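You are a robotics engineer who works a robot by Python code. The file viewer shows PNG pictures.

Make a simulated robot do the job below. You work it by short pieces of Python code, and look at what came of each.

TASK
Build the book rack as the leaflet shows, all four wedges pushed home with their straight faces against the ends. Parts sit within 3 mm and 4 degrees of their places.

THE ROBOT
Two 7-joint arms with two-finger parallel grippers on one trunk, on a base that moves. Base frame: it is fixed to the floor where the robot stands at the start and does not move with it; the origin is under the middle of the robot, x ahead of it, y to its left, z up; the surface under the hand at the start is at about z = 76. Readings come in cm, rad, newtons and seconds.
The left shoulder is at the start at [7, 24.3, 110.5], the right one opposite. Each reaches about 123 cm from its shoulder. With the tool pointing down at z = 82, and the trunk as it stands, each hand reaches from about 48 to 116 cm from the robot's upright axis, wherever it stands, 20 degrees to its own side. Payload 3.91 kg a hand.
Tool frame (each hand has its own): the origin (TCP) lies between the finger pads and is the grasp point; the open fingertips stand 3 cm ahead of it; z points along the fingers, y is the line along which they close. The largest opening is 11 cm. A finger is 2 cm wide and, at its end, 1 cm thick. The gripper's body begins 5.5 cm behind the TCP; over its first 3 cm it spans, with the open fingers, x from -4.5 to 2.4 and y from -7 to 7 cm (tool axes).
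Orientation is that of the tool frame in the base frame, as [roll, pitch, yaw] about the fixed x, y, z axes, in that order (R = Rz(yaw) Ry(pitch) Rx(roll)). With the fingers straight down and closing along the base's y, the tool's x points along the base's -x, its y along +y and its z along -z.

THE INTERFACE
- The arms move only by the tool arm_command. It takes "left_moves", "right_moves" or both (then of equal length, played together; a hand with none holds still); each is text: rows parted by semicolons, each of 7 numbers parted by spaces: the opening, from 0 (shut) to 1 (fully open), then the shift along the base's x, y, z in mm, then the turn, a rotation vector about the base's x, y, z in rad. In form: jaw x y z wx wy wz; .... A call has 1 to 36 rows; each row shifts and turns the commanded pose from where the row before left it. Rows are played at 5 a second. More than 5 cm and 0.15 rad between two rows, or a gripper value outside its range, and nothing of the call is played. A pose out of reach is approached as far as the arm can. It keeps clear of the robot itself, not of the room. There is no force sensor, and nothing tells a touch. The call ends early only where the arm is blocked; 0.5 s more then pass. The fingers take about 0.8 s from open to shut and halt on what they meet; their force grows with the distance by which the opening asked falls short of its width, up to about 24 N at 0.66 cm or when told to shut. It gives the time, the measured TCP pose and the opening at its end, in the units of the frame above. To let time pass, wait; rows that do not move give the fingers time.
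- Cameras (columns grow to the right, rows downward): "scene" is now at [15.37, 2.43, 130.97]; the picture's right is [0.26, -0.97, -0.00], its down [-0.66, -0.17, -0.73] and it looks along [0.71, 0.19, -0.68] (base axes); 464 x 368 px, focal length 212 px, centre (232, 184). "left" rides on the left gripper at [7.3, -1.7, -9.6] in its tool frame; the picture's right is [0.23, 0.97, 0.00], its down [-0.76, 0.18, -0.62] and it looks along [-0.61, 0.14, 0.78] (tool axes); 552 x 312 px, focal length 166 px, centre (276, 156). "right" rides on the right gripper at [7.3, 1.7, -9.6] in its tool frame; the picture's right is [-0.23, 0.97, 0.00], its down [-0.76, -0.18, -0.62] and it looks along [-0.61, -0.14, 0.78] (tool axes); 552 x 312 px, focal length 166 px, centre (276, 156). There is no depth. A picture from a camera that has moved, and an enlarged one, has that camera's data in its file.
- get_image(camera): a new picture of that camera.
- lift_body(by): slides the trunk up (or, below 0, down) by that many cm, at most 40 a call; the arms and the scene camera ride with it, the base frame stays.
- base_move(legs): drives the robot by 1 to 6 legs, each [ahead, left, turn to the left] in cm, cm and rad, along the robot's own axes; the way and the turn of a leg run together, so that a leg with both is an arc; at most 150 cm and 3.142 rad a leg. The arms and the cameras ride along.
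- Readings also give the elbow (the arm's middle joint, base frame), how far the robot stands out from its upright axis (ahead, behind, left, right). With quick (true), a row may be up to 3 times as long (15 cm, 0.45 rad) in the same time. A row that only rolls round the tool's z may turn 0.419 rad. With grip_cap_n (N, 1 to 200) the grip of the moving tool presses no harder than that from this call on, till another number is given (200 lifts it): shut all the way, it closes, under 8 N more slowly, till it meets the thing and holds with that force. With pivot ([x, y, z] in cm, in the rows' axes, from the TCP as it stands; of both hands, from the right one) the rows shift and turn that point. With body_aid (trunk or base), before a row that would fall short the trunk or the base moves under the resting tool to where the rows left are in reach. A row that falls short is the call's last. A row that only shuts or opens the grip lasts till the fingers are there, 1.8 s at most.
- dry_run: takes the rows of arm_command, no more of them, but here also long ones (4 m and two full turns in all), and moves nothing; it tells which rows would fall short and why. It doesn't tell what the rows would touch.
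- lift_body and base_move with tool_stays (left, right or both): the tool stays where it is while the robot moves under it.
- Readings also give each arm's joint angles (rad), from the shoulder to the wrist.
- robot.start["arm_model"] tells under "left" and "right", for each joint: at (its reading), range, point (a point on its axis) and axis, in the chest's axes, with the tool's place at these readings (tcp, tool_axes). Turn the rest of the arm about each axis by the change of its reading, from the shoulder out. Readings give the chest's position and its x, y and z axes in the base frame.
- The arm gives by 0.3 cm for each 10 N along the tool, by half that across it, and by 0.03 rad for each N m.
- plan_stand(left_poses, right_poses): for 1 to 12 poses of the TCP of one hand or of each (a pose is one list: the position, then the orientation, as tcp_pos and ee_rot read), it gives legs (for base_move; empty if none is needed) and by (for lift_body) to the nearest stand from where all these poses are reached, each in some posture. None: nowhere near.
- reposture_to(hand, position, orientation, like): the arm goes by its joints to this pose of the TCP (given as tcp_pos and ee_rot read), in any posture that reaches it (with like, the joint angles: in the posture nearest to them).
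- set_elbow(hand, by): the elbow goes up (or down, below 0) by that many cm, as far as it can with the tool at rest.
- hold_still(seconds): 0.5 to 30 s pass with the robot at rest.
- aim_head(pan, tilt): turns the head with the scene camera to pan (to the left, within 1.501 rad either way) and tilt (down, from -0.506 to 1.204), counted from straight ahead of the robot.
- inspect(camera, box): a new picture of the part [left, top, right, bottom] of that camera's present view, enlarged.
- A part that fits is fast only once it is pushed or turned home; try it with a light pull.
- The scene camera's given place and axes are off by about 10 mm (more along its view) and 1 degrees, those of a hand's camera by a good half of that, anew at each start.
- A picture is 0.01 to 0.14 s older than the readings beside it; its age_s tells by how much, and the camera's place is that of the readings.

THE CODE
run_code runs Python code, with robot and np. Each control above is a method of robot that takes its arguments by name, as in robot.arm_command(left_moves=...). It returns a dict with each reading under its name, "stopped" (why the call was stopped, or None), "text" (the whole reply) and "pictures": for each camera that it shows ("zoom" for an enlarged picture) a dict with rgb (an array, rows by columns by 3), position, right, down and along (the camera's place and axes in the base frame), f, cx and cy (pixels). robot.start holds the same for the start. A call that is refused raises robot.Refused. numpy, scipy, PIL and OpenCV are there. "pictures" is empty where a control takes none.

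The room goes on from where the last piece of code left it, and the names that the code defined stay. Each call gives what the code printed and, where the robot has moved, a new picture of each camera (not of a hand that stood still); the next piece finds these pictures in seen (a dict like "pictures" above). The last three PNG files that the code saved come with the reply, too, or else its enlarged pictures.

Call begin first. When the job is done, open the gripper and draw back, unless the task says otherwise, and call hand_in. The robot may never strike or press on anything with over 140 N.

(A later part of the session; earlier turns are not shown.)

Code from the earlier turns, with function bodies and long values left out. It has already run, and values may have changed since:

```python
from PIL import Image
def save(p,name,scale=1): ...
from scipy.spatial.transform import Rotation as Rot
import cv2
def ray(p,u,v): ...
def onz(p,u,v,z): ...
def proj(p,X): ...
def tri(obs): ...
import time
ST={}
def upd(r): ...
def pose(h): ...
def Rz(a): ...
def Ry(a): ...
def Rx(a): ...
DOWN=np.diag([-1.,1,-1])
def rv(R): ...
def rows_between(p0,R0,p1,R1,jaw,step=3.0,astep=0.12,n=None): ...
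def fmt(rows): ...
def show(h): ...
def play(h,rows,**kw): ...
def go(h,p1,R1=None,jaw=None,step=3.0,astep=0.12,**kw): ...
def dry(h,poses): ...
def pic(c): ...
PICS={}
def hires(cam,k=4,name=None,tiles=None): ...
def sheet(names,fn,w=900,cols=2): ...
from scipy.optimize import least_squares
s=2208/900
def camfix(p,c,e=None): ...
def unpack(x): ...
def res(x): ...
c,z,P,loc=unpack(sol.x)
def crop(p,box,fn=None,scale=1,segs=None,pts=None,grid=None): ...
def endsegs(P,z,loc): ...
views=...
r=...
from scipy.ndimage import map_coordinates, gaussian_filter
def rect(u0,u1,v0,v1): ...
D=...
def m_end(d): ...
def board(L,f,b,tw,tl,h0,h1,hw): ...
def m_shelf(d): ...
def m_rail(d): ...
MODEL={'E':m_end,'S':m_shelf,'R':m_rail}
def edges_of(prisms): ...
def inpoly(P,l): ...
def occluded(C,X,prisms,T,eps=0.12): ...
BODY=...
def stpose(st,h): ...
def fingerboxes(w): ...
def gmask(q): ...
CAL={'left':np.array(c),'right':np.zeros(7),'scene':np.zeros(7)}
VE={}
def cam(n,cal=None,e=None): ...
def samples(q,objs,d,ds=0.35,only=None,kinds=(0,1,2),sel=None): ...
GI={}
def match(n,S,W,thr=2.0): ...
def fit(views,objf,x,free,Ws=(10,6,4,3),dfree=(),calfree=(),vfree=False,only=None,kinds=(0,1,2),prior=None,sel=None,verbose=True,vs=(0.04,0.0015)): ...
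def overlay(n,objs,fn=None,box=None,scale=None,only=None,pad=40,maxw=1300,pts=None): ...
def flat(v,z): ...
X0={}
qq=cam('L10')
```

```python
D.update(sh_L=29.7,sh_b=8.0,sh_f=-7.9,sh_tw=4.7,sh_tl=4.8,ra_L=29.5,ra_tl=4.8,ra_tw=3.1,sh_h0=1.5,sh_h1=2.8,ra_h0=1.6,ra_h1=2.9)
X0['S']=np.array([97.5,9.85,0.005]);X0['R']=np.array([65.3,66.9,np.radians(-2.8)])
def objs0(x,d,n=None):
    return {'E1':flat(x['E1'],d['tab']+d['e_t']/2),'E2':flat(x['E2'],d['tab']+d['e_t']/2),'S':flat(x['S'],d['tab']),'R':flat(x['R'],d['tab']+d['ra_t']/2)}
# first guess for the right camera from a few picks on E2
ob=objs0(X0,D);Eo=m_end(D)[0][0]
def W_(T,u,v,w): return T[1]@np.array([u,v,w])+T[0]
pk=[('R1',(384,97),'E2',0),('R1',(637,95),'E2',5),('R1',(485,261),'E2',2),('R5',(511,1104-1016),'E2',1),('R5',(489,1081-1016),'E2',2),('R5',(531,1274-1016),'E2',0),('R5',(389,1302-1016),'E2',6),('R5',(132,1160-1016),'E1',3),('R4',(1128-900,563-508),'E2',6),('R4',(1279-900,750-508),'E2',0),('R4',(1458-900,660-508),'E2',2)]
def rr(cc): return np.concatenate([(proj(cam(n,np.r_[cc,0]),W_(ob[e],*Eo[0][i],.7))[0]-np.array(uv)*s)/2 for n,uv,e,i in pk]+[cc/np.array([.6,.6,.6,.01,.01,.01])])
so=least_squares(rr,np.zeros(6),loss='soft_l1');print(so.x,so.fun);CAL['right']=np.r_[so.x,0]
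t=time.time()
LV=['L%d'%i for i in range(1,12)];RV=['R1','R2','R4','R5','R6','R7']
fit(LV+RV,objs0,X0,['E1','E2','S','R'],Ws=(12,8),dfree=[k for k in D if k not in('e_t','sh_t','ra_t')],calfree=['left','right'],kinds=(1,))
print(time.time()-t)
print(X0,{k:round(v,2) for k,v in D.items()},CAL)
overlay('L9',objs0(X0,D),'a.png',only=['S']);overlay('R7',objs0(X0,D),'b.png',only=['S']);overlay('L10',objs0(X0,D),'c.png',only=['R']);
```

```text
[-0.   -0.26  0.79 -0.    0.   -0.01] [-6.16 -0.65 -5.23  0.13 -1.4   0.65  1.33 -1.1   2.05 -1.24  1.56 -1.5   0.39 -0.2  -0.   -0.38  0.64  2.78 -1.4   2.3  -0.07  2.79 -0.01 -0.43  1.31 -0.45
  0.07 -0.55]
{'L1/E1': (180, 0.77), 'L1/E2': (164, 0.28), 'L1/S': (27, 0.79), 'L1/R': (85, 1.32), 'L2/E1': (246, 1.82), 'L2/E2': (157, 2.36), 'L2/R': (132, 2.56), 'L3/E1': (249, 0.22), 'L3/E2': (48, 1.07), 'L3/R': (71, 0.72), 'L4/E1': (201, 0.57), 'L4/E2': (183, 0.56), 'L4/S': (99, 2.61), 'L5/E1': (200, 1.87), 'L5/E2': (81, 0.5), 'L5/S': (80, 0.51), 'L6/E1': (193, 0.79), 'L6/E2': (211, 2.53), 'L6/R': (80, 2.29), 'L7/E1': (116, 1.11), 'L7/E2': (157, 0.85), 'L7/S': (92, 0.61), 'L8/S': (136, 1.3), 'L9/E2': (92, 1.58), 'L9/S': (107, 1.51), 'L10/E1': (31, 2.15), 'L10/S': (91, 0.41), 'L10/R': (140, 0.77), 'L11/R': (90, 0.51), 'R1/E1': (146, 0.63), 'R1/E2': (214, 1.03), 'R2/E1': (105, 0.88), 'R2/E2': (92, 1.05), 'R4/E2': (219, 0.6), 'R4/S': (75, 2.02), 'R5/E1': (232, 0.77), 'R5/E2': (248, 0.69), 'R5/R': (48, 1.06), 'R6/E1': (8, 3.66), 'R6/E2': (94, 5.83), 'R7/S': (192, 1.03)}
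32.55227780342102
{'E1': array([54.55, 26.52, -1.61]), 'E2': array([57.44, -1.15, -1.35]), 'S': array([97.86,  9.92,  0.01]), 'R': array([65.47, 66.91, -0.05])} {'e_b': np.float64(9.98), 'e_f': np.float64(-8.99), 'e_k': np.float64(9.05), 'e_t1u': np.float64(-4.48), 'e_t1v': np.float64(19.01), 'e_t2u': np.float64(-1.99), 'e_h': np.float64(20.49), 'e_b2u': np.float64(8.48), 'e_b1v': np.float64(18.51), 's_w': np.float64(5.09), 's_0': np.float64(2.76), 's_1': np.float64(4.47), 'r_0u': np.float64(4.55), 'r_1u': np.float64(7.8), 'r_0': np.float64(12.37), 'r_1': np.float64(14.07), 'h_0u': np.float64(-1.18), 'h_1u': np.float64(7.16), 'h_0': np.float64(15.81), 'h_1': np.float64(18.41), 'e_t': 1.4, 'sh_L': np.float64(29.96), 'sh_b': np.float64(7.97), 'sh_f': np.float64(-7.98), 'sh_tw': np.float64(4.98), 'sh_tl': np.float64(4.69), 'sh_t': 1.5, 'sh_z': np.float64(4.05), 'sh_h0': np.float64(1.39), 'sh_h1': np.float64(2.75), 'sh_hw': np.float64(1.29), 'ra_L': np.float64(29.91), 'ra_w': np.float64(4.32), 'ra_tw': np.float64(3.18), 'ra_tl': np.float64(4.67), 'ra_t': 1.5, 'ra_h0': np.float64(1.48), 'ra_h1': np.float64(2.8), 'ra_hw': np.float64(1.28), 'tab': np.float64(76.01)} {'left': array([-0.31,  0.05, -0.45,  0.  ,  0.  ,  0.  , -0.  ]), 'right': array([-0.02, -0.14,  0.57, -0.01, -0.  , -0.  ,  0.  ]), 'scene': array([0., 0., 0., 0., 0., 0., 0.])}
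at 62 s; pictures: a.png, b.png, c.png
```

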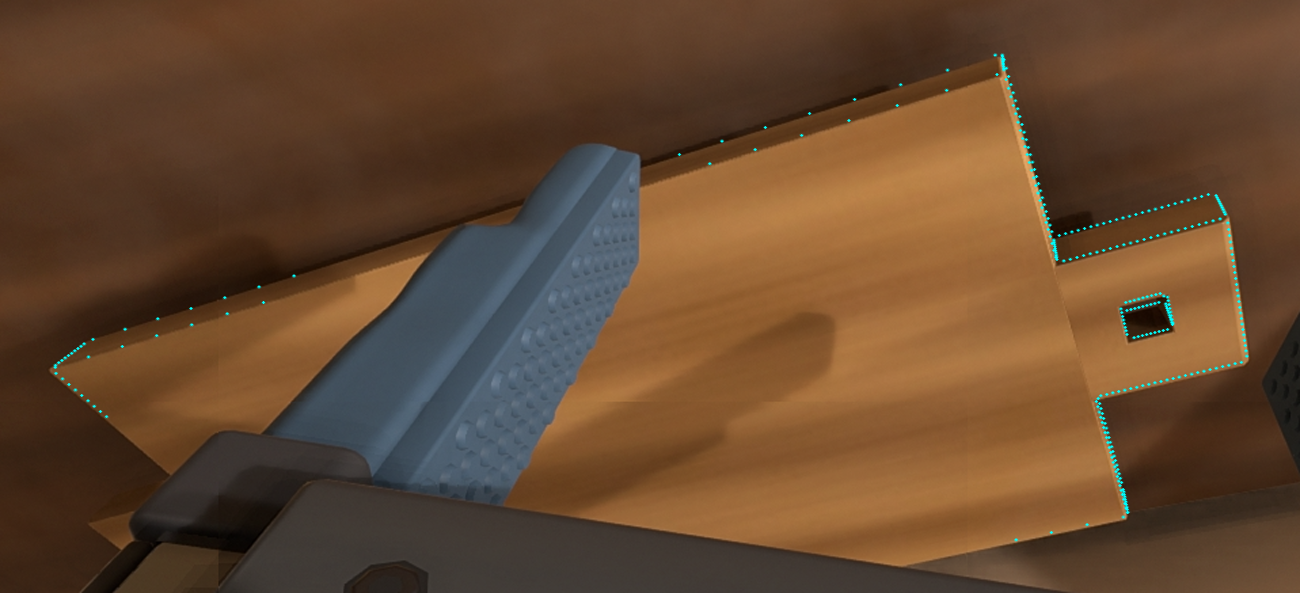

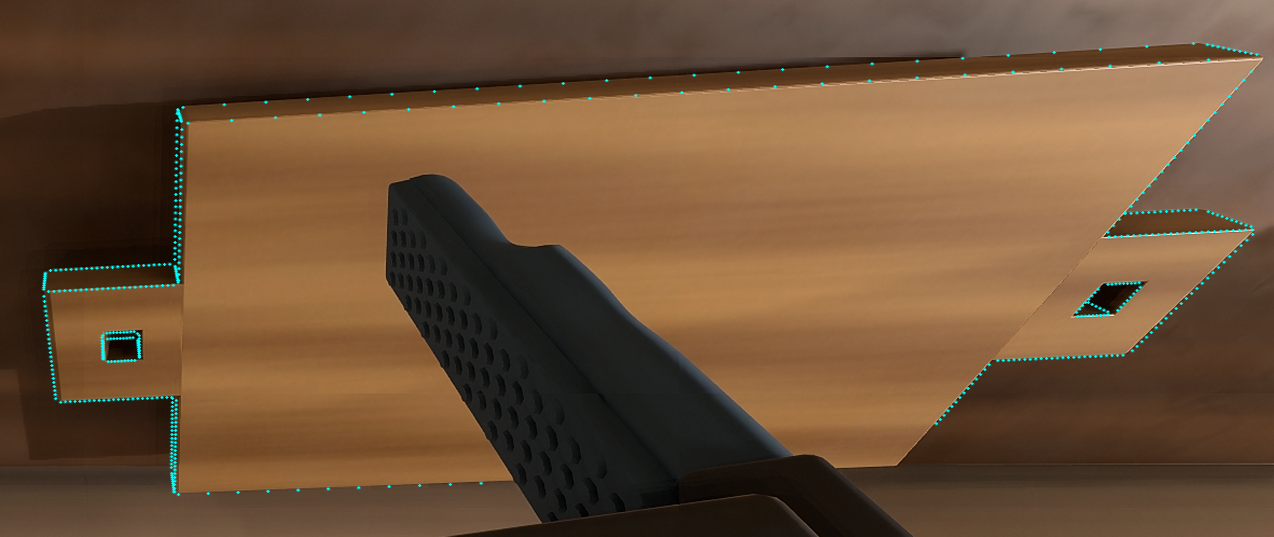

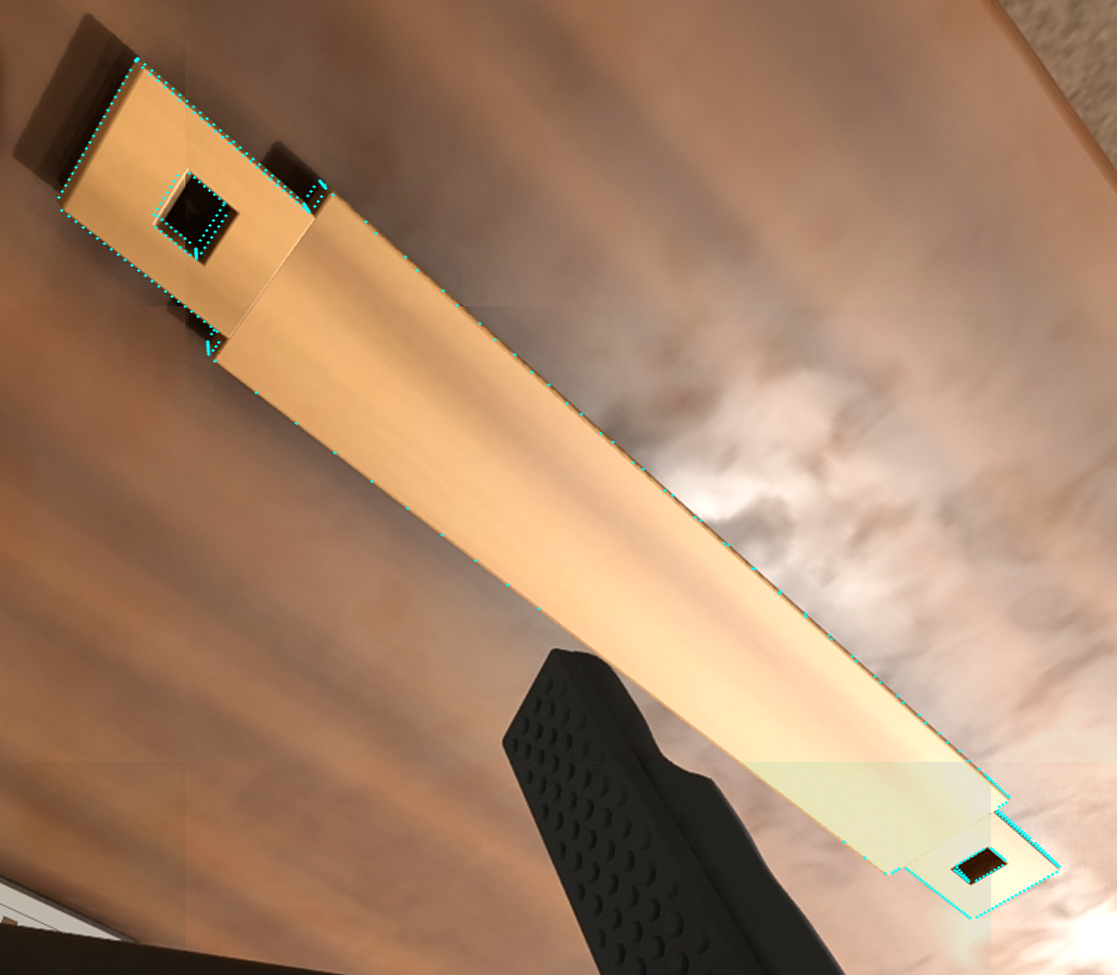

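```python
t=time.time()
fit(LV+RV,objs0,X0,['E1','E2','S','R'],Ws=(7,4,3),dfree=list(D),calfree=['left','right'],vfree=True,vs=(0.04,0.002))
print(time.time()-t)
def pD(): print({k:round(float(v),2) for k,v in D.items()})
def pC():
    for k,v in CAL.items(): print(k,v[:3],np.degrees(v[3:6]),round(v[6],4))
pD();pC();print({k:(v[:2],round(np.degrees(v[2]),2)) for k,v in X0.items()})
for n,v in VE.items(): print(n,v[:3],np.degrees(v[3:]))
def gam(im,g=0.6): return (255*(im/255.)**g).astype(np.uint8)
Image.fromarray(gam(crop(cam('R2'),[820,200,1460,560],None,2.2))).save('a.png')
Image.fromarray(gam(crop(cam('R6'),[780,180,1420,600],None,2.2))).save('b.png')
Image.fromarray(gam(crop(cam('R1'),[260,70,860,520],None,2.2))).save('c.png')
```

```text
{'L1/E1': (248, 0.11), 'L1/E2': (240, 0.19), 'L1/S': (59, 0.18), 'L1/R': (136, 0.41), 'L2/E1': (340, 0.13), 'L2/E2': (250, 0.18), 'L2/R': (209, 0.28), 'L3/E1': (342, 0.12), 'L3/E2': (76, 0.23), 'L3/R': (129, 0.21), 'L4/E1': (289, 0.21), 'L4/E2': (244, 0.15), 'L4/S': (130, 0.19), 'L5/E1': (294, 0.15), 'L5/E2': (89, 0.12), 'L5/S': (111, 0.2), 'L6/E1': (320, 0.23), 'L6/E2': (341, 0.14), 'L6/R': (141, 0.21), 'L7/E1': (184, 0.18), 'L7/E2': (245, 0.19), 'L7/S': (109, 0.33), 'L8/S': (202, 0.12), 'L9/E2': (164, 0.23), 'L9/S': (188, 0.45), 'L10/E1': (47, 0.23), 'L10/S': (156, 0.49), 'L10/R': (225, 0.49), 'L11/R': (97, 0.53), 'R1/E1': (216, 0.18), 'R1/E2': (296, 0.14), 'R2/E1': (153, 0.14), 'R2/E2': (142, 0.18), 'R4/E2': (289, 0.15), 'R4/S': (102, 0.23), 'R5/E1': (340, 0.22), 'R5/E2': (361, 0.14), 'R5/R': (86, 0.22), 'R6/E1': (19, 0.29), 'R6/E2': (140, 0.25), 'R7/S': (301, 0.19)}
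16.414939403533936
{'e_b': 10.0, 'e_f': -8.99, 'e_k': 9.01, 'e_t1u': -4.49, 'e_t1v': 19.0, 'e_t2u': -1.98, 'e_h': 20.49, 'e_b2u': 8.49, 'e_b1v': 18.5, 's_w': 5.09, 's_0': 2.75, 's_1': 4.45, 'r_0u': 4.55, 'r_1u': 7.84, 'r_0': 12.35, 'r_1': 14.05, 'h_0u': -1.19, 'h_1u': 7.19, 'h_0': 15.8, 'h_1': 18.4, 'e_t': 1.54, 'sh_L': 29.96, 'sh_b': 7.96, 'sh_f': -7.99, 'sh_tw': 5.0, 'sh_tl': 4.72, 'sh_t': 1.52, 'sh_z': 4.27, 'sh_h0': 1.42, 'sh_h1': 2.77, 'sh_hw': 1.3, 'ra_L': 29.98, 'ra_w': 4.33, 'ra_tw': 3.19, 'ra_tl': 4.64, 'ra_t': 1.55, 'ra_h0': 1.43, 'ra_h1': 2.78, 'ra_hw': 1.3, 'tab': 76.33}
left [-0.27  0.29 -0.9 ] [0.19 0.29 0.1 ] 0.0005
right [-0.05  0.14  0.16] [-0.36 -0.21 -0.22] 0.0002
scene [0. 0. 0.] [0. 0. 0.] 0.0
{'E1': (array([54.52, 26.56]), np.float64(-92.49)), 'E2': (array([57.43, -1.17]), np.float64(-77.42)), 'S': (array([97.82, 10.03]), np.float64(0.41)), 'R': (array([65.39, 67.07]), np.float64(-3.01))}
L1 [ 0.03  0.01 -0.02] [ 0.08 -0.03  0.02]
L2 [-0.03  0.02  0.02] [-0.06 -0.01  0.05]
L3 [ 0.01 -0.03  0.02] [ 0.07 -0.04 -0.02]
L4 [-0.02 -0.06  0.08] [-0.03  0.03  0.01]
L5 [ 0.03  0.06 -0.06] [-0.13  0.01 -0.07]
L6 [-0.05 -0.   -0.01] [ 0.01 -0.12 -0.09]
L7 [-0.04  0.04  0.02] [-0.12 -0.07  0.05]
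L8 [ 0.04 -0.01  0.  ] [ 0.01  0.2  -0.04]
L9 [ 0.03 -0.03 -0.01] [ 0.14 -0.    0.07]
L10 [-0.   -0.01 -0.04] [ 0.07 -0.04  0.02]
L11 [ 0.01  0.01 -0.  ] [-0.03  0.06  0.  ]
R1 [-0.07  0.   -0.02] [ 0.01 -0.04  0.04]
R2 [ 0.03 -0.    0.01] [ 0.06 -0.01 -0.05]
R4 [0.05 0.01 0.04] [-0.1  -0.05  0.  ]
R5 [ 0.07 -0.01  0.02] [ 0.    0.09 -0.01]
R6 [-0.05 -0.01 -0.03] [ 0.09 -0.1  -0.02]
R7 [-0.04  0.01 -0.03] [-0.07  0.11  0.03]
at 62 s; pictures: a.png, b.png, c.png
```

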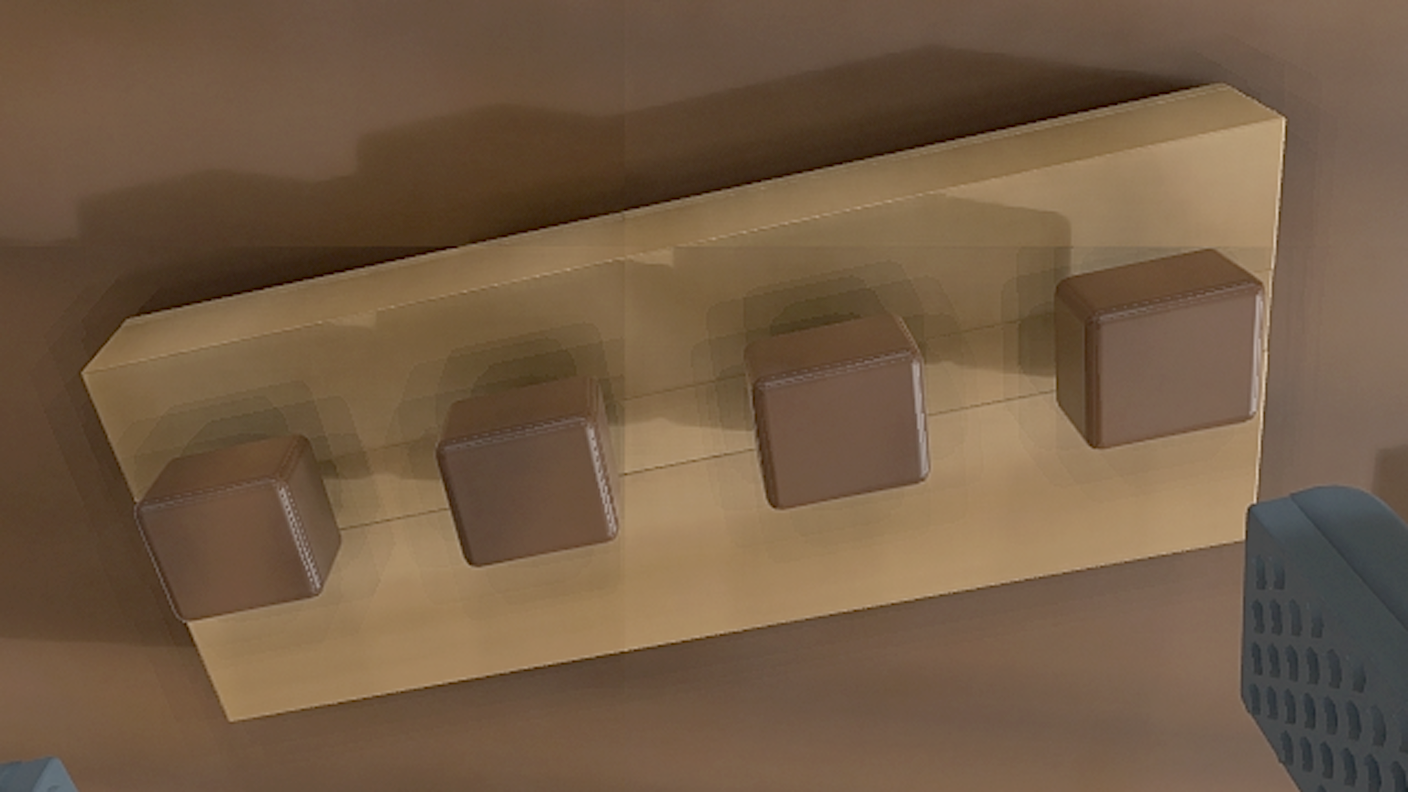

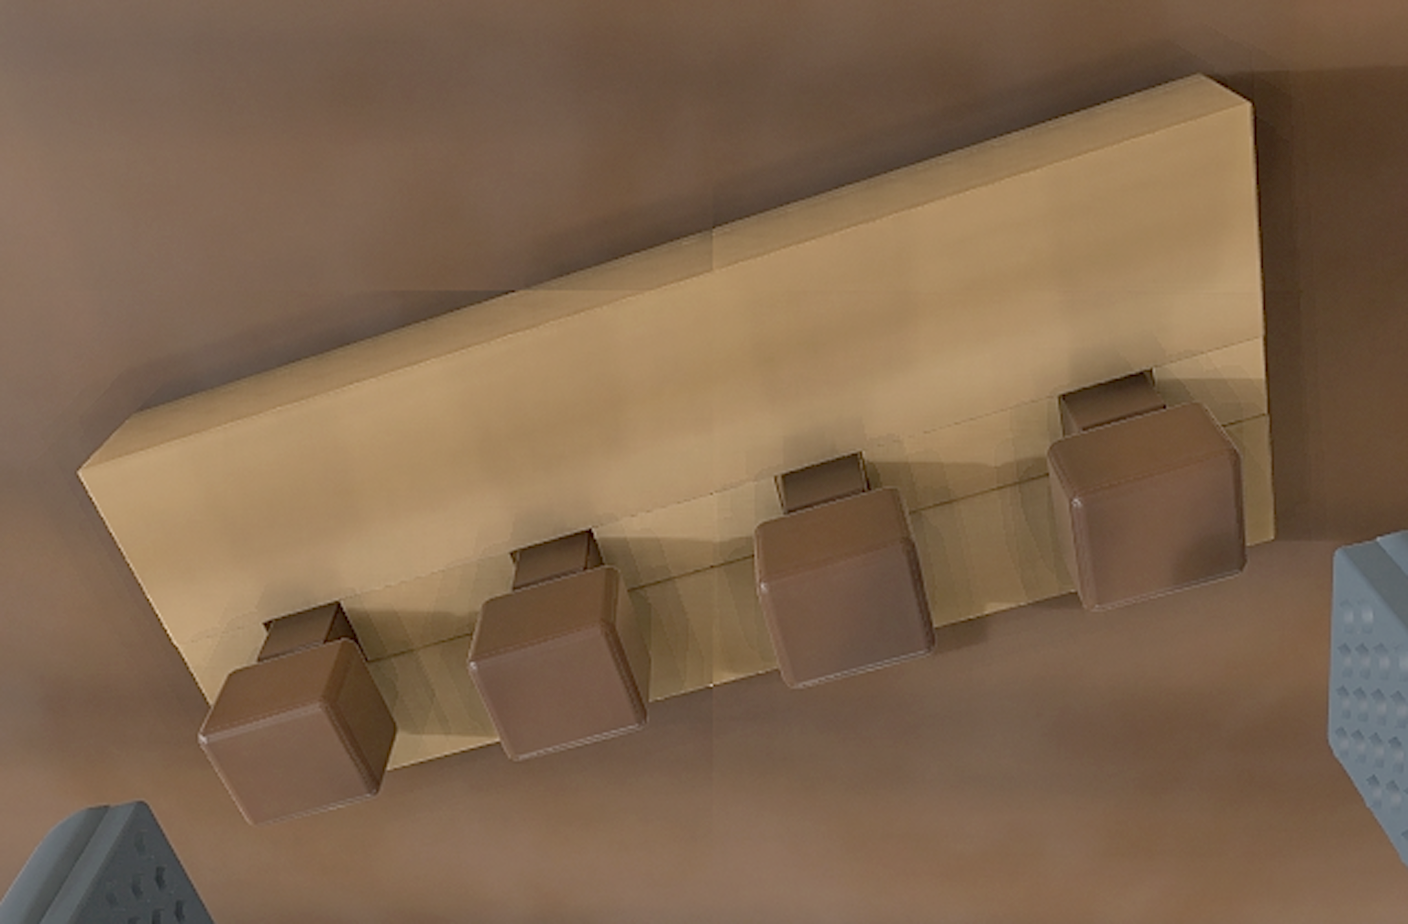

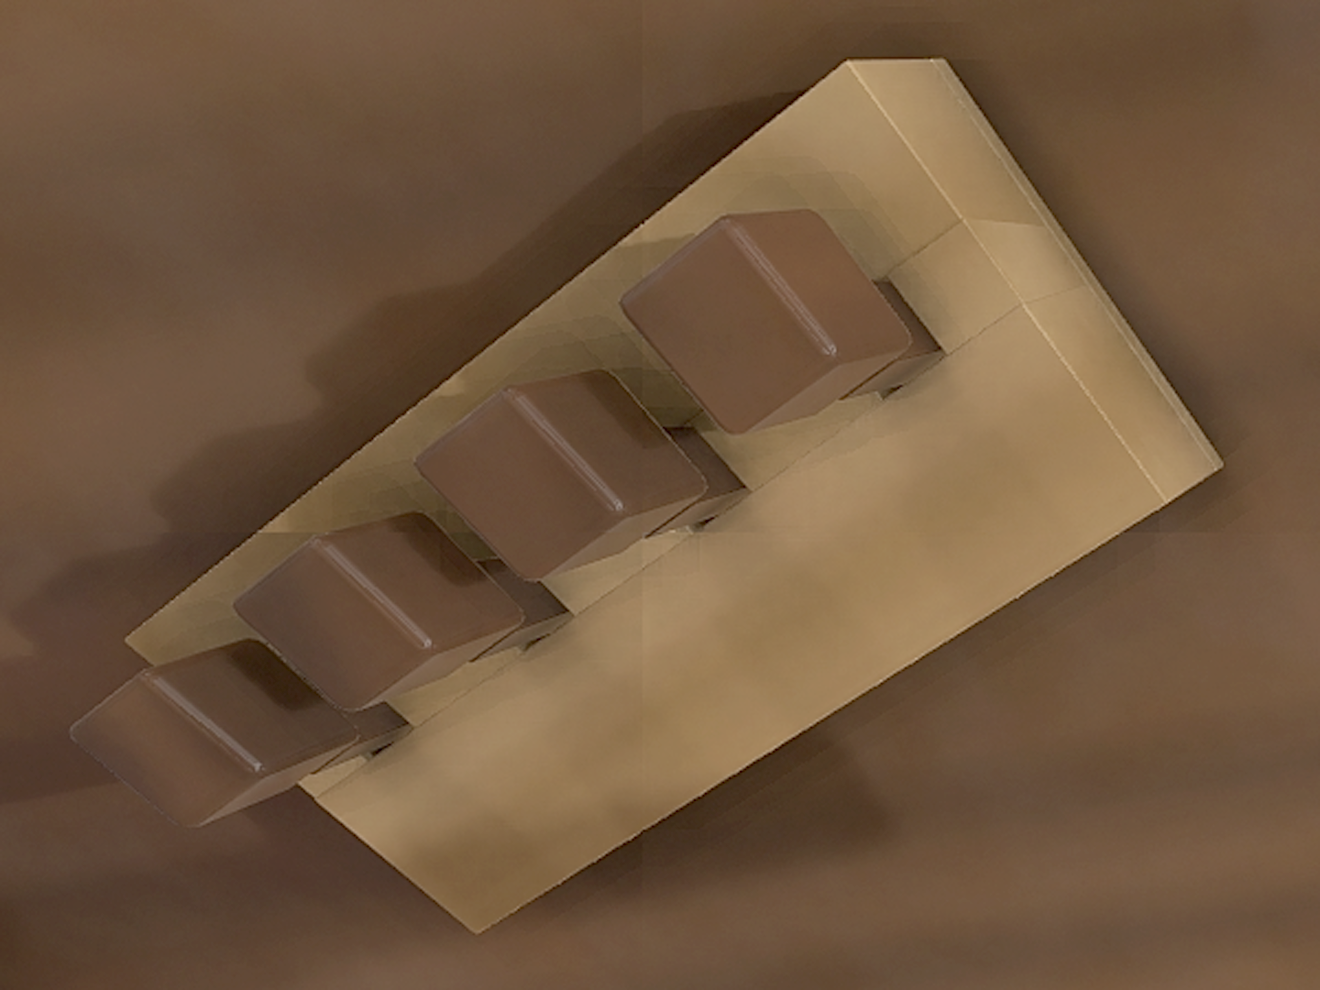

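```python
AM=robot.start['arm_model']
def chest():
    return np.array(ST['chest position'],float),np.array(ST['chest axes'],float).T
def fk(h,q,ch=None):
    m=AM[h];R=np.eye(3);t=np.zeros(3);pts=[];axs=[]
    for i in range(7):
        a=np.array(m['axis'][i]);a=a/np.linalg.norm(a);p=np.array(m['point'][i])
        pts.append(R@p+t);axs.append(R@a)
        Ri=Rot.from_rotvec(a*(q[i]-m['at'][i])).as_matrix()
        t=t+R@(p-Ri@p);R=R@Ri
    c0,C=chest() if ch is None else ch
    return C@(R@np.array(m['tcp'])+t)+c0, C@R@np.array(m['tool_axes']).T, np.array(pts)@C.T+c0, np.array(axs)@C.T
for h in('left','right'):
    p,R,pts,_=fk(h,ST[h+'_joint angles']);p1,R1=pose(h);print(p-p1,np.degrees(rv(R@R1.T)),pts[3],ST[h+'_elbow'])
def ik(h,p,R,q0,ch=None,elbz=None,it=80):
    q=np.array(q0,float);rg=np.array(AM[h]['range'])
    for k in range(it):
        p1,R1,pts,ax=fk(h,q,ch)
        e=np.r_[(p-p1)/30,rv(R@R1.T)]
        J=np.vstack([np.cross(ax,p1-pts).T/30,ax.T])
        if elbz is not None:
            Je=np.cross(ax,pts[3]-pts)[:,2]*(np.arange(7)<3)
            J=np.vstack([J,Je/300]);e=np.r_[e,(elbz-pts[3][2])/300]
        dq=np.linalg.solve(J.T@J+1e-4*np.eye(7),J.T@e);dq*=min(1,0.3/(np.abs(dq).max()+1e-9))
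        q=np.clip(q+dq,rg[:,0]+.03,rg[:,1]-.03)
        if np.abs(dq).max()<1e-4: break
    p1,R1,pts,ax=fk(h,q,ch)
    return q,np.linalg.norm(p-p1)+30*np.linalg.norm(rv(R@R1.T)),pts
go('right',[78,-18,104],DOWN)
upd(robot.hold_still(seconds=0.5));hires('scene',4,'S2')
upd(robot.aim_head(pan=-0.45,tilt=0.65));upd(robot.hold_still(seconds=0.5));hires('scene',4,'S3')
upd(robot.aim_head(pan=0.1,tilt=0.6));upd(robot.hold_still(seconds=0.5));hires('scene',4,'S4')
ob=objs0(X0,D)
crop(cam('S2'),[0,300,1856,1100],'a.png',0.9,pts=[W_(ob[e],*c_,.75) for e in('E1','E2') for c_ in m_end(D)[0][0][0]],grid=100)
crop(cam('S3'),[500,250,1856,1100],'b.png',1.1,grid=100)
```

```text
[-0.87 -0.05  0.57] [-0.01 -0.62 -0.07] [ 16.3   78.07 109.52] [16.36, 77.39, 109.85]
[-0.83 -0.04  0.89] [ 0.01 -0.59  0.04] [ 56.5  -45.56 107.1 ] [56.67, -46.04, 107.09]
right err [ 0.08 -0.02  0.22] [-0.03 -0.11  0.09] w 11.0
at 68 s; pictures: scene, right, a.png, b.png
```

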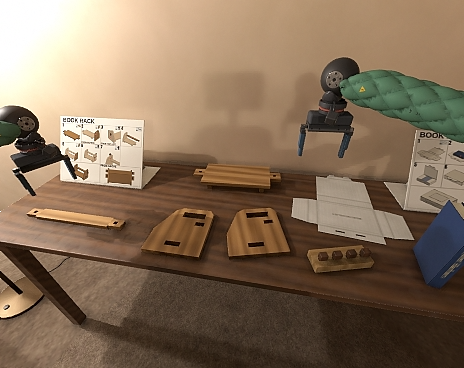

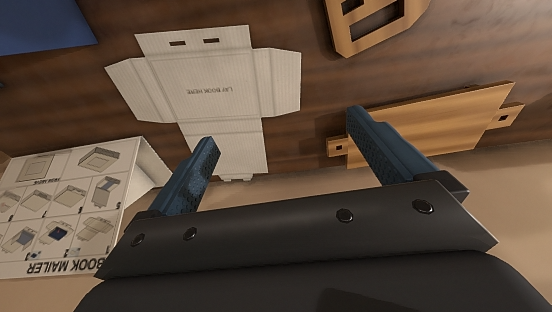

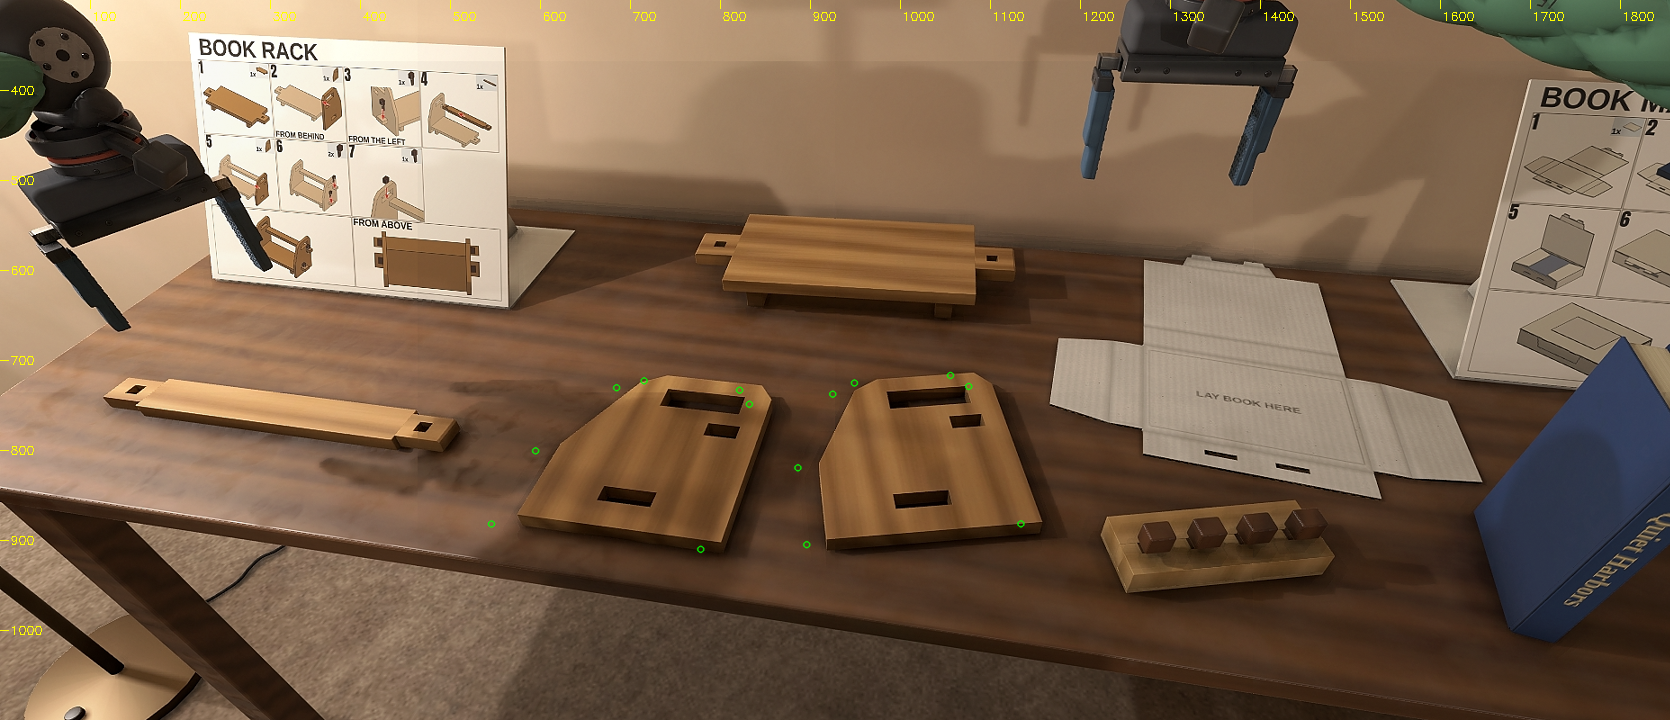

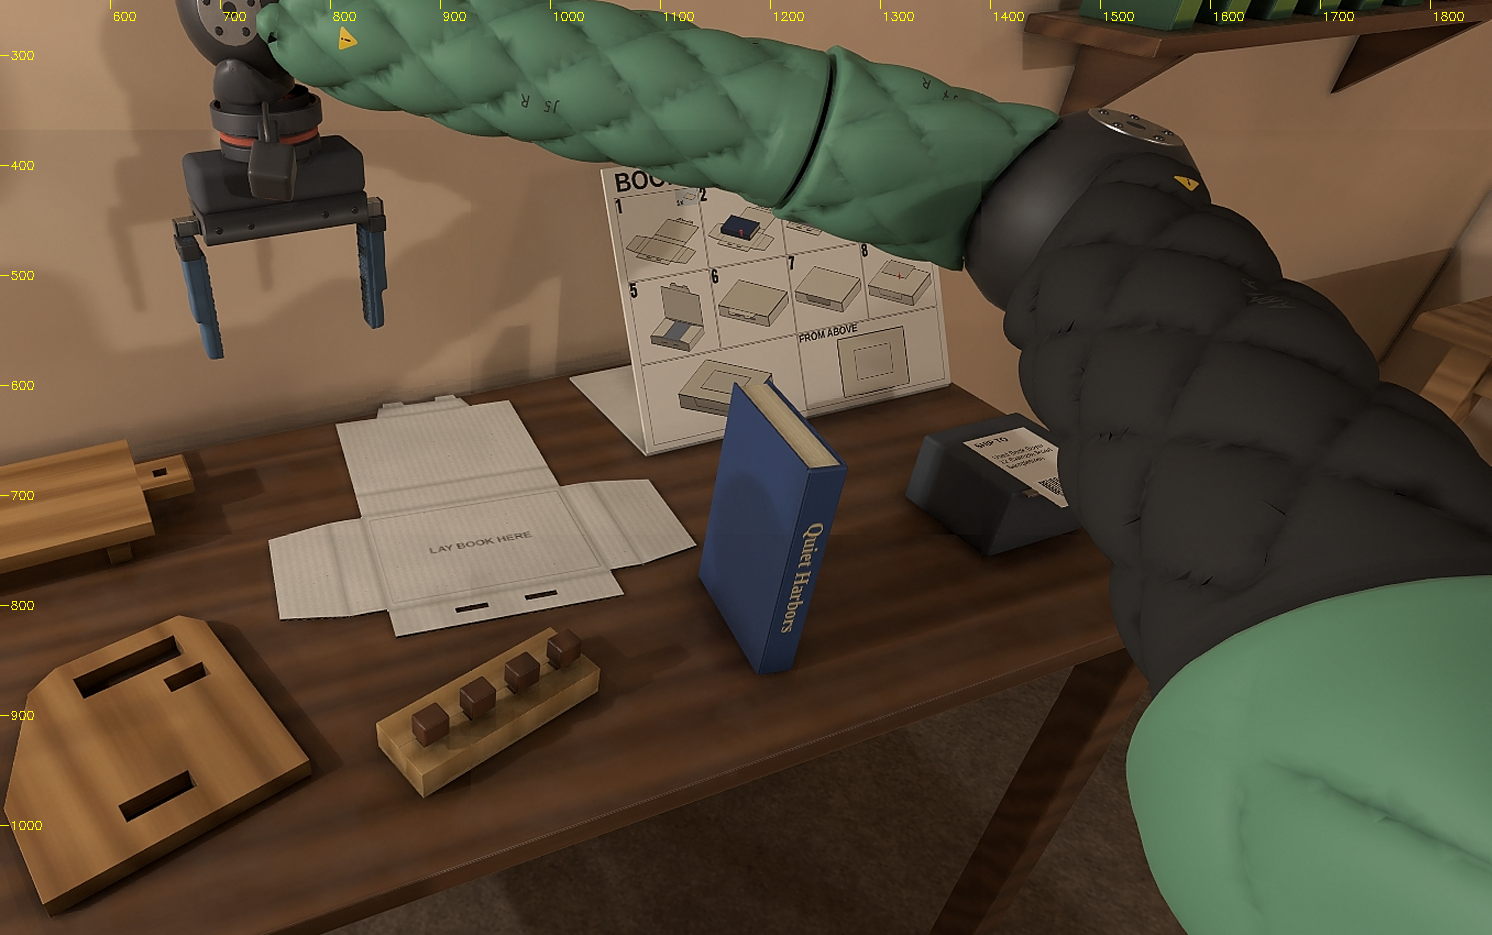

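```python
ob=objs0(X0,D);Eo=m_end(D)[0][0];So=m_shelf(D)[0][0];Ro=m_rail(D)[0][0]
f_=lambda u,v:np.array([u/0.9,v/0.9+300])
pk=[(f_(518,514),W_(ob['E1'],*Eo[0][6],.75)),(f_(724,541),W_(ob['E1'],*Eo[0][0],.75)),(f_(826,538),W_(ob['E2'],*Eo[0][6],.75)),(f_(1042,521),W_(ob['E2'],*Eo[0][0],.75)),(f_(975,373),W_(ob['E2'],*Eo[0][2],.75)),(f_(667,376),W_(ob['E1'],*Eo[0][3],.75)),
 (f_(723,280),W_(ob['S'],-8,15,4.3)),(f_(976,293),W_(ob['S'],-8,-15,4.3)),(f_(749,215),W_(ob['S'],8,15,4.3)),(f_(974,226),W_(ob['S'],8,-15,4.3)),(f_(104,396),W_(ob['R'],-1.6,19.7,.75))]
def rr(cc): return np.concatenate([(proj(cam('S2',np.r_[cc,0]),X)[0]-uv) for uv,X in pk]+[cc/np.array([1,1,1,.02,.02,.02])])
so=least_squares(rr,np.zeros(6),loss='soft_l1');print(so.x,so.fun);CAL['scene']=np.r_[so.x,0]
fit(['S2','S3','S4'],objs0,X0,[],Ws=(6,3),calfree=['scene'],vfree=True);pC()
g_=lambda u,v:(u/1.1+500,v/1.1+250)
q3=cam('S3');q2=cam('S2')
print('book',[onz(q3,*g_(*a),76.2) for a in[(699,577),(759,672),(793,670)]])
b=onz(q3,*g_(759,672),76.2);o,d_=ray(q3,*g_(810,468));tt=np.linalg.norm((b-o)[:2])/np.linalg.norm(d_[:2]);print('booktop',o+tt*d_)
print('mailer',[onz(q3,*g_(*a),76.3) for a in[(269,541),(280,619),(396,636),(336,424),(360,517),(695,545)]])
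print('leaflet',[onz(q2,*f_(*a),76.2) for a in[(212,278),(509,306),(574,231)]], 'leaf2',onz(q3,*g_(647,454),76.2))
views=[('R8',[76,-4,90],Ry(-35)@DOWN),('R9',[76,-4,95],Ry(25)@DOWN),('R10',[92,-12,88],Rz(30)@Ry(-35)@DOWN)]
r=dry('right',[(p,R) for n,p,R in views])
```

```text
[ 0.46  0.52 -0.3   0.   -0.03 -0.01] [ 0.33 -0.61 -2.26  0.3   0.94  0.41  0.13 -0.05 -1.93 -0.67  1.91 -0.81 -0.75  0.37 -0.19  2.12  0.96 -0.23  0.31 -0.38 -0.29  0.43  0.46  0.52 -0.3   0.04
 -1.74 -0.44]
{'S2/E1': (371, 0.16), 'S2/E2': (377, 0.16), 'S2/S': (279, 0.15), 'S2/R': (245, 0.18), 'S3/E1': (373, 0.16), 'S3/E2': (350, 0.22), 'S3/S': (280, 0.23), 'S4/E1': (372, 0.14), 'S4/E2': (377, 0.16), 'S4/S': (279, 0.16), 'S4/R': (245, 0.17)}
left [-0.27  0.29 -0.9 ] [0.19 0.29 0.1 ] 0.0005
right [-0.05  0.14  0.16] [-0.36 -0.21 -0.22] 0.0002
scene [ 0.51  0.19 -0.1 ] [-0.13 -2.03 -0.5 ] 0.0009
book [array([ 66.59, -49.85,  76.2 ]), array([ 54.5 , -47.31,  76.2 ]), array([ 53.53, -49.98,  76.2 ])]
booktop [ 54.55 -47.26  96.19]
mailer [array([ 88.3, -15. ,  76.3]), array([ 76.94, -13.1 ,  76.3 ]), array([ 70.71, -21.64,  76.3 ]), array([106.75, -27.57,  76.3 ]), array([ 88.35, -24.31,  76.3 ]), array([ 70.62, -52.18,  76.3 ])]
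leaflet [array([89.37, 94.71, 76.2 ]), array([87.63, 52.23, 76.2 ]), array([106.17,  51.15,  76.2 ])] leaf2 [ 86.42 -56.83  76.2 ]
every row is in reach
at 68 s; pictures: scene
```

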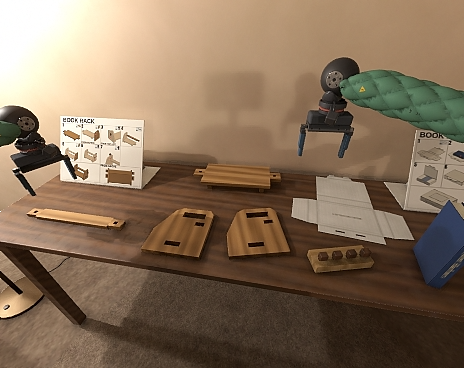

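```python
r=upd(robot.lift_body(by=12));show('left');show('right');print(ST['chest position'])
r=dry('right',[(p,R) for n,p,R in views])
if 'every row' in r['text']:
  for n,p,R in views:
    r=go('right',p,R)
    if r['stopped']: break
    upd(robot.hold_still(seconds=0.5))
    hires('right',4,n); show('right')
  sheet([v[0] for v in views],'s1.png')
```

```text
left p [ 66.32  68.13 105.98] rpy [ 179.74    0.   -119.86] w 11.0 q [1.4, 1.464, -1.318, 1.74, -1.581, 1.653, -1.82] elb [16.23, 77.37, 121.46]
right p [ 78.28 -18.1  116.15] rpy [ 179.79    0.   -179.85] w 11.0 q [1.623, 0.75, -1.384, 1.773, -1.494, 1.772, -2.11] elb [48.86, -58.45, 125.32]
[1.07, 0.39, 122.25]
every row is in reach
right err [-0.45 -0.13  0.12] [ 0.26 -0.01  0.09] w 11.0
right p [75.58 -4.08 90.14] rpy [179.68  35.01 179.91] w 11.0 q [1.339, 0.625, -1.625, 2.005, -2.442, 1.389, -1.656] elb [51.78, -53.25, 111.74]
right err [0.39 0.13 0.02] [-0.24  0.27 -0.09] w 11.0
right p [76.42 -3.85 94.99] rpy [-179.68  -25.27  179.79] w 11.0 q [1.37, 0.48, -1.463, 1.55, -1.367, 1.785, -2.037] elb [55.86, -46.39, 113.1]
right err [-0.17 -0.17 -0.13] [ 0.11 -0.34  0.23] w 11.0
right p [ 91.83 -12.32  87.82] rpy [-179.91   35.35 -149.83] w 11.0 q [1.248, 0.688, -1.459, 1.625, -2.122, 0.927, -2.623] elb [48.79, -55.63, 109.22]
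at 79 s; pictures: scene, right, left, s1.png
```

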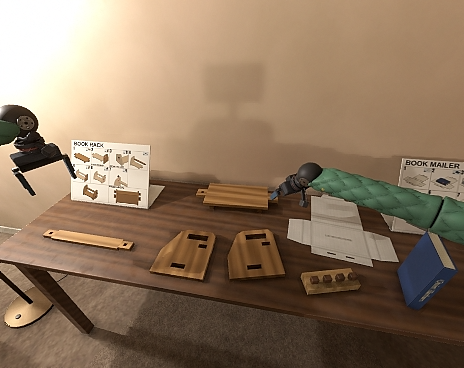

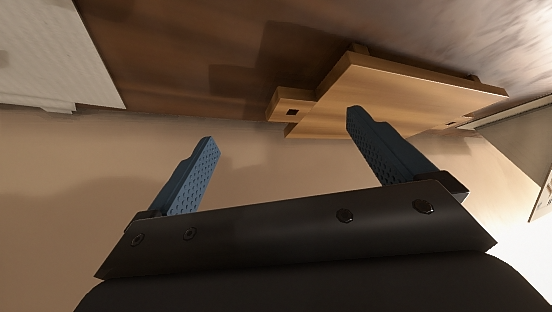

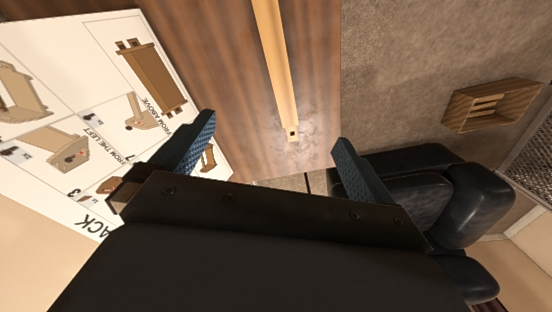

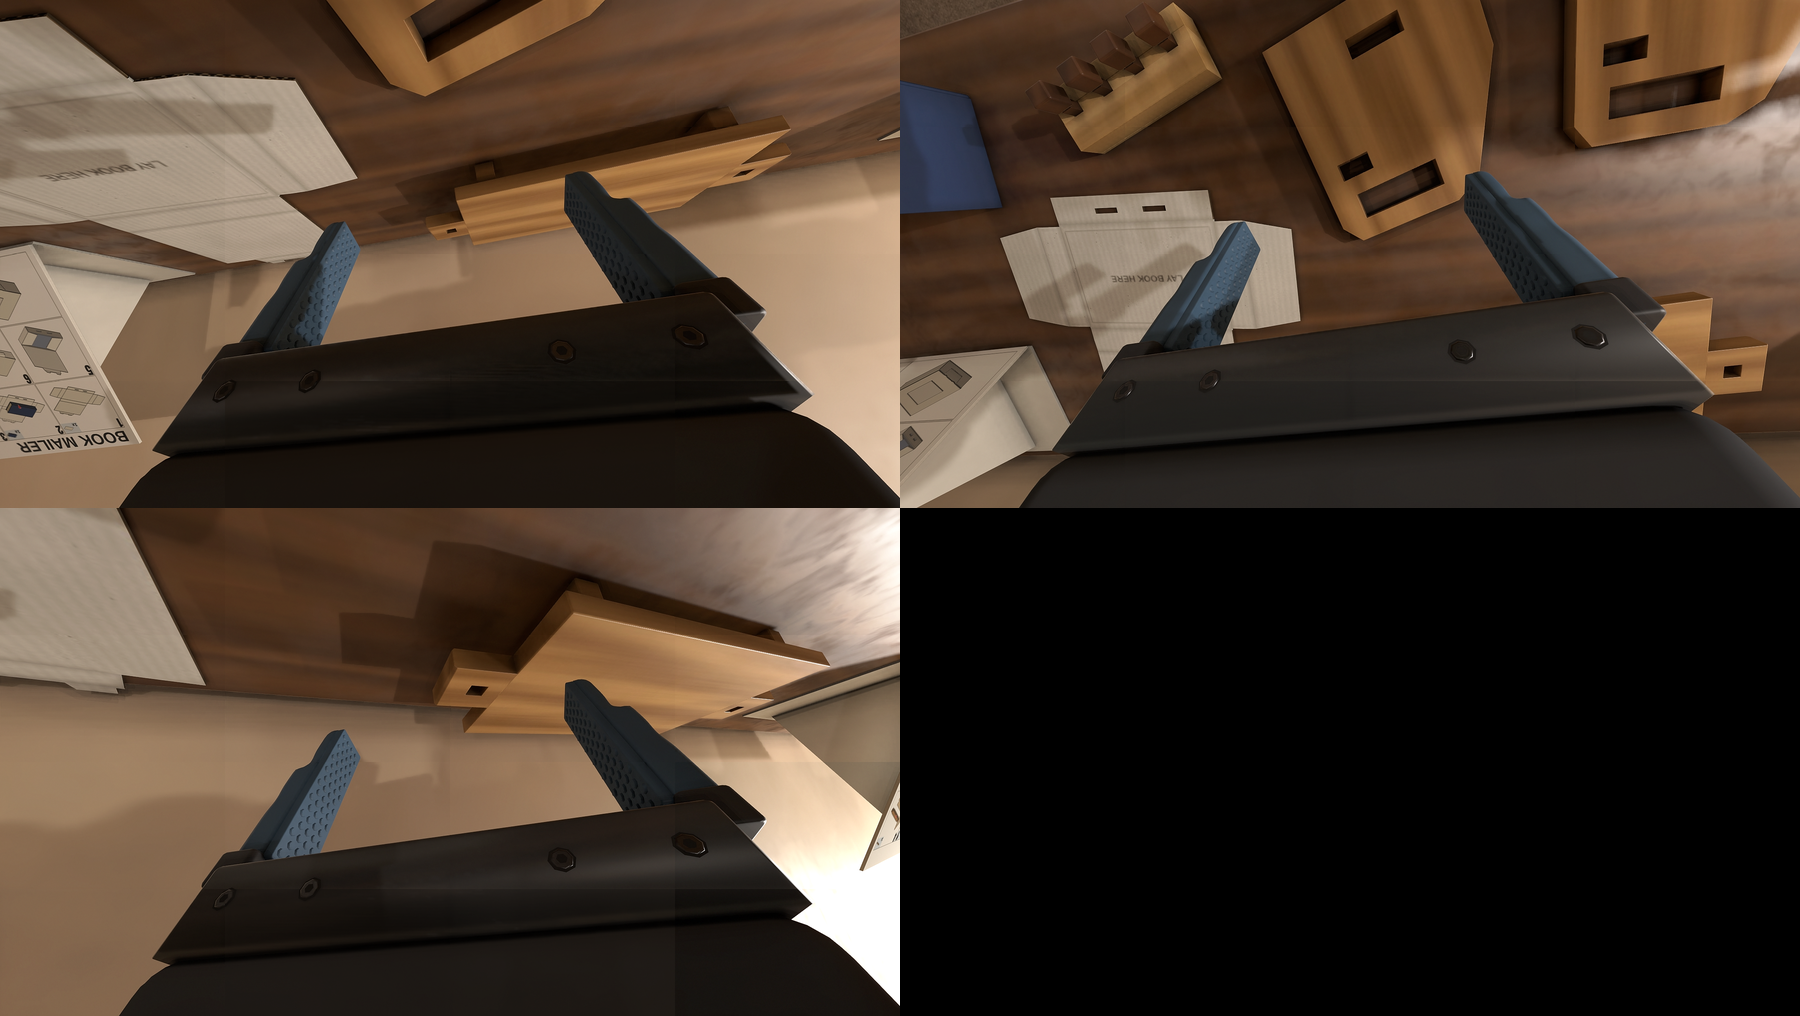

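```python
RV=['R1','R2','R4','R5','R6','R7','R8','R9','R10']
fit(LV+RV+['S2','S3','S4'],objs0,X0,['E1','E2','S','R'],Ws=(10,6,4,3),dfree=list(D),calfree=['left','right','scene'],vfree=True,vs=(0.05,0.002),verbose=False)
pD();pC();print({k:(v[:2],round(np.degrees(v[2]),2)) for k,v in X0.items()})
for n in ['R7','R8','R9','R10','S2','S3','S4']: print(n,VE[n][:3],np.degrees(VE[n][3:]))
z=robot.inspect(camera='right',box=[250,78,342,130])['pictures']['zoom'];Image.fromarray(gam(z['rgb'],.7)).resize((1380,780),Image.LANCZOS).save('a.png')
overlay('R10',objs0(X0,D),'b.png',box=[1030,300,1330,520]);
crop(cam('L3'),[1540,130,1860,360],'c.png',4)
```

```text
{'e_b': 10.0, 'e_f': -8.99, 'e_k': 9.0, 'e_t1u': -4.49, 'e_t1v': 19.0, 'e_t2u': -1.98, 'e_h': 20.49, 'e_b2u': 8.49, 'e_b1v': 18.5, 's_w': 5.1, 's_0': 2.75, 's_1': 4.45, 'r_0u': 4.55, 'r_1u': 7.84, 'r_0': 12.34, 'r_1': 14.05, 'h_0u': -1.2, 'h_1u': 7.2, 'h_0': 15.79, 'h_1': 18.4, 'e_t': 1.55, 'sh_L': 29.96, 'sh_b': 7.96, 'sh_f': -7.98, 'sh_tw': 5.0, 'sh_tl': 4.72, 'sh_t': 1.53, 'sh_z': 4.32, 'sh_h0': 1.42, 'sh_h1': 2.77, 'sh_hw': 1.3, 'ra_L': 29.94, 'ra_w': 4.33, 'ra_tw': 3.18, 'ra_tl': 4.64, 'ra_t': 1.55, 'ra_h0': 1.43, 'ra_h1': 2.78, 'ra_hw': 1.3, 'tab': 76.04}
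left [-0.24  0.11 -0.69] [0.17 0.22 0.12] 0.0004
right [-0.06 -0.01  0.38] [-0.34 -0.22 -0.15] 0.0002
scene [0.45 0.51 0.04] [-0.06 -1.98 -0.46] 0.0009
{'E1': (array([54.52, 26.58]), np.float64(-92.53)), 'E2': (array([57.41, -1.16]), np.float64(-77.48)), 'S': (array([97.81, 10.01]), np.float64(0.34)), 'R': (array([65.43, 67.06]), np.float64(-3.08))}
R7 [-0.06  0.   -0.05] [-0.06  0.13  0.02]
R8 [ 0.03 -0.03  0.09] [ 0.1  -0.11 -0.02]
R9 [-0.01  0.08 -0.05] [-0.08 -0.06  0.13]
R10 [-0.02  0.   -0.02] [-0.02  0.08  0.02]
S2 [ 0.02  0.   -0.01] [-0.01  0.    0.  ]
S3 [-0.04 -0.01  0.03] [ 0.02 -0.02 -0.01]
S4 [ 0.02  0.   -0.02] [-0.01 -0.01 -0.  ]
at 79 s; pictures: a.png, b.png, c.png
```

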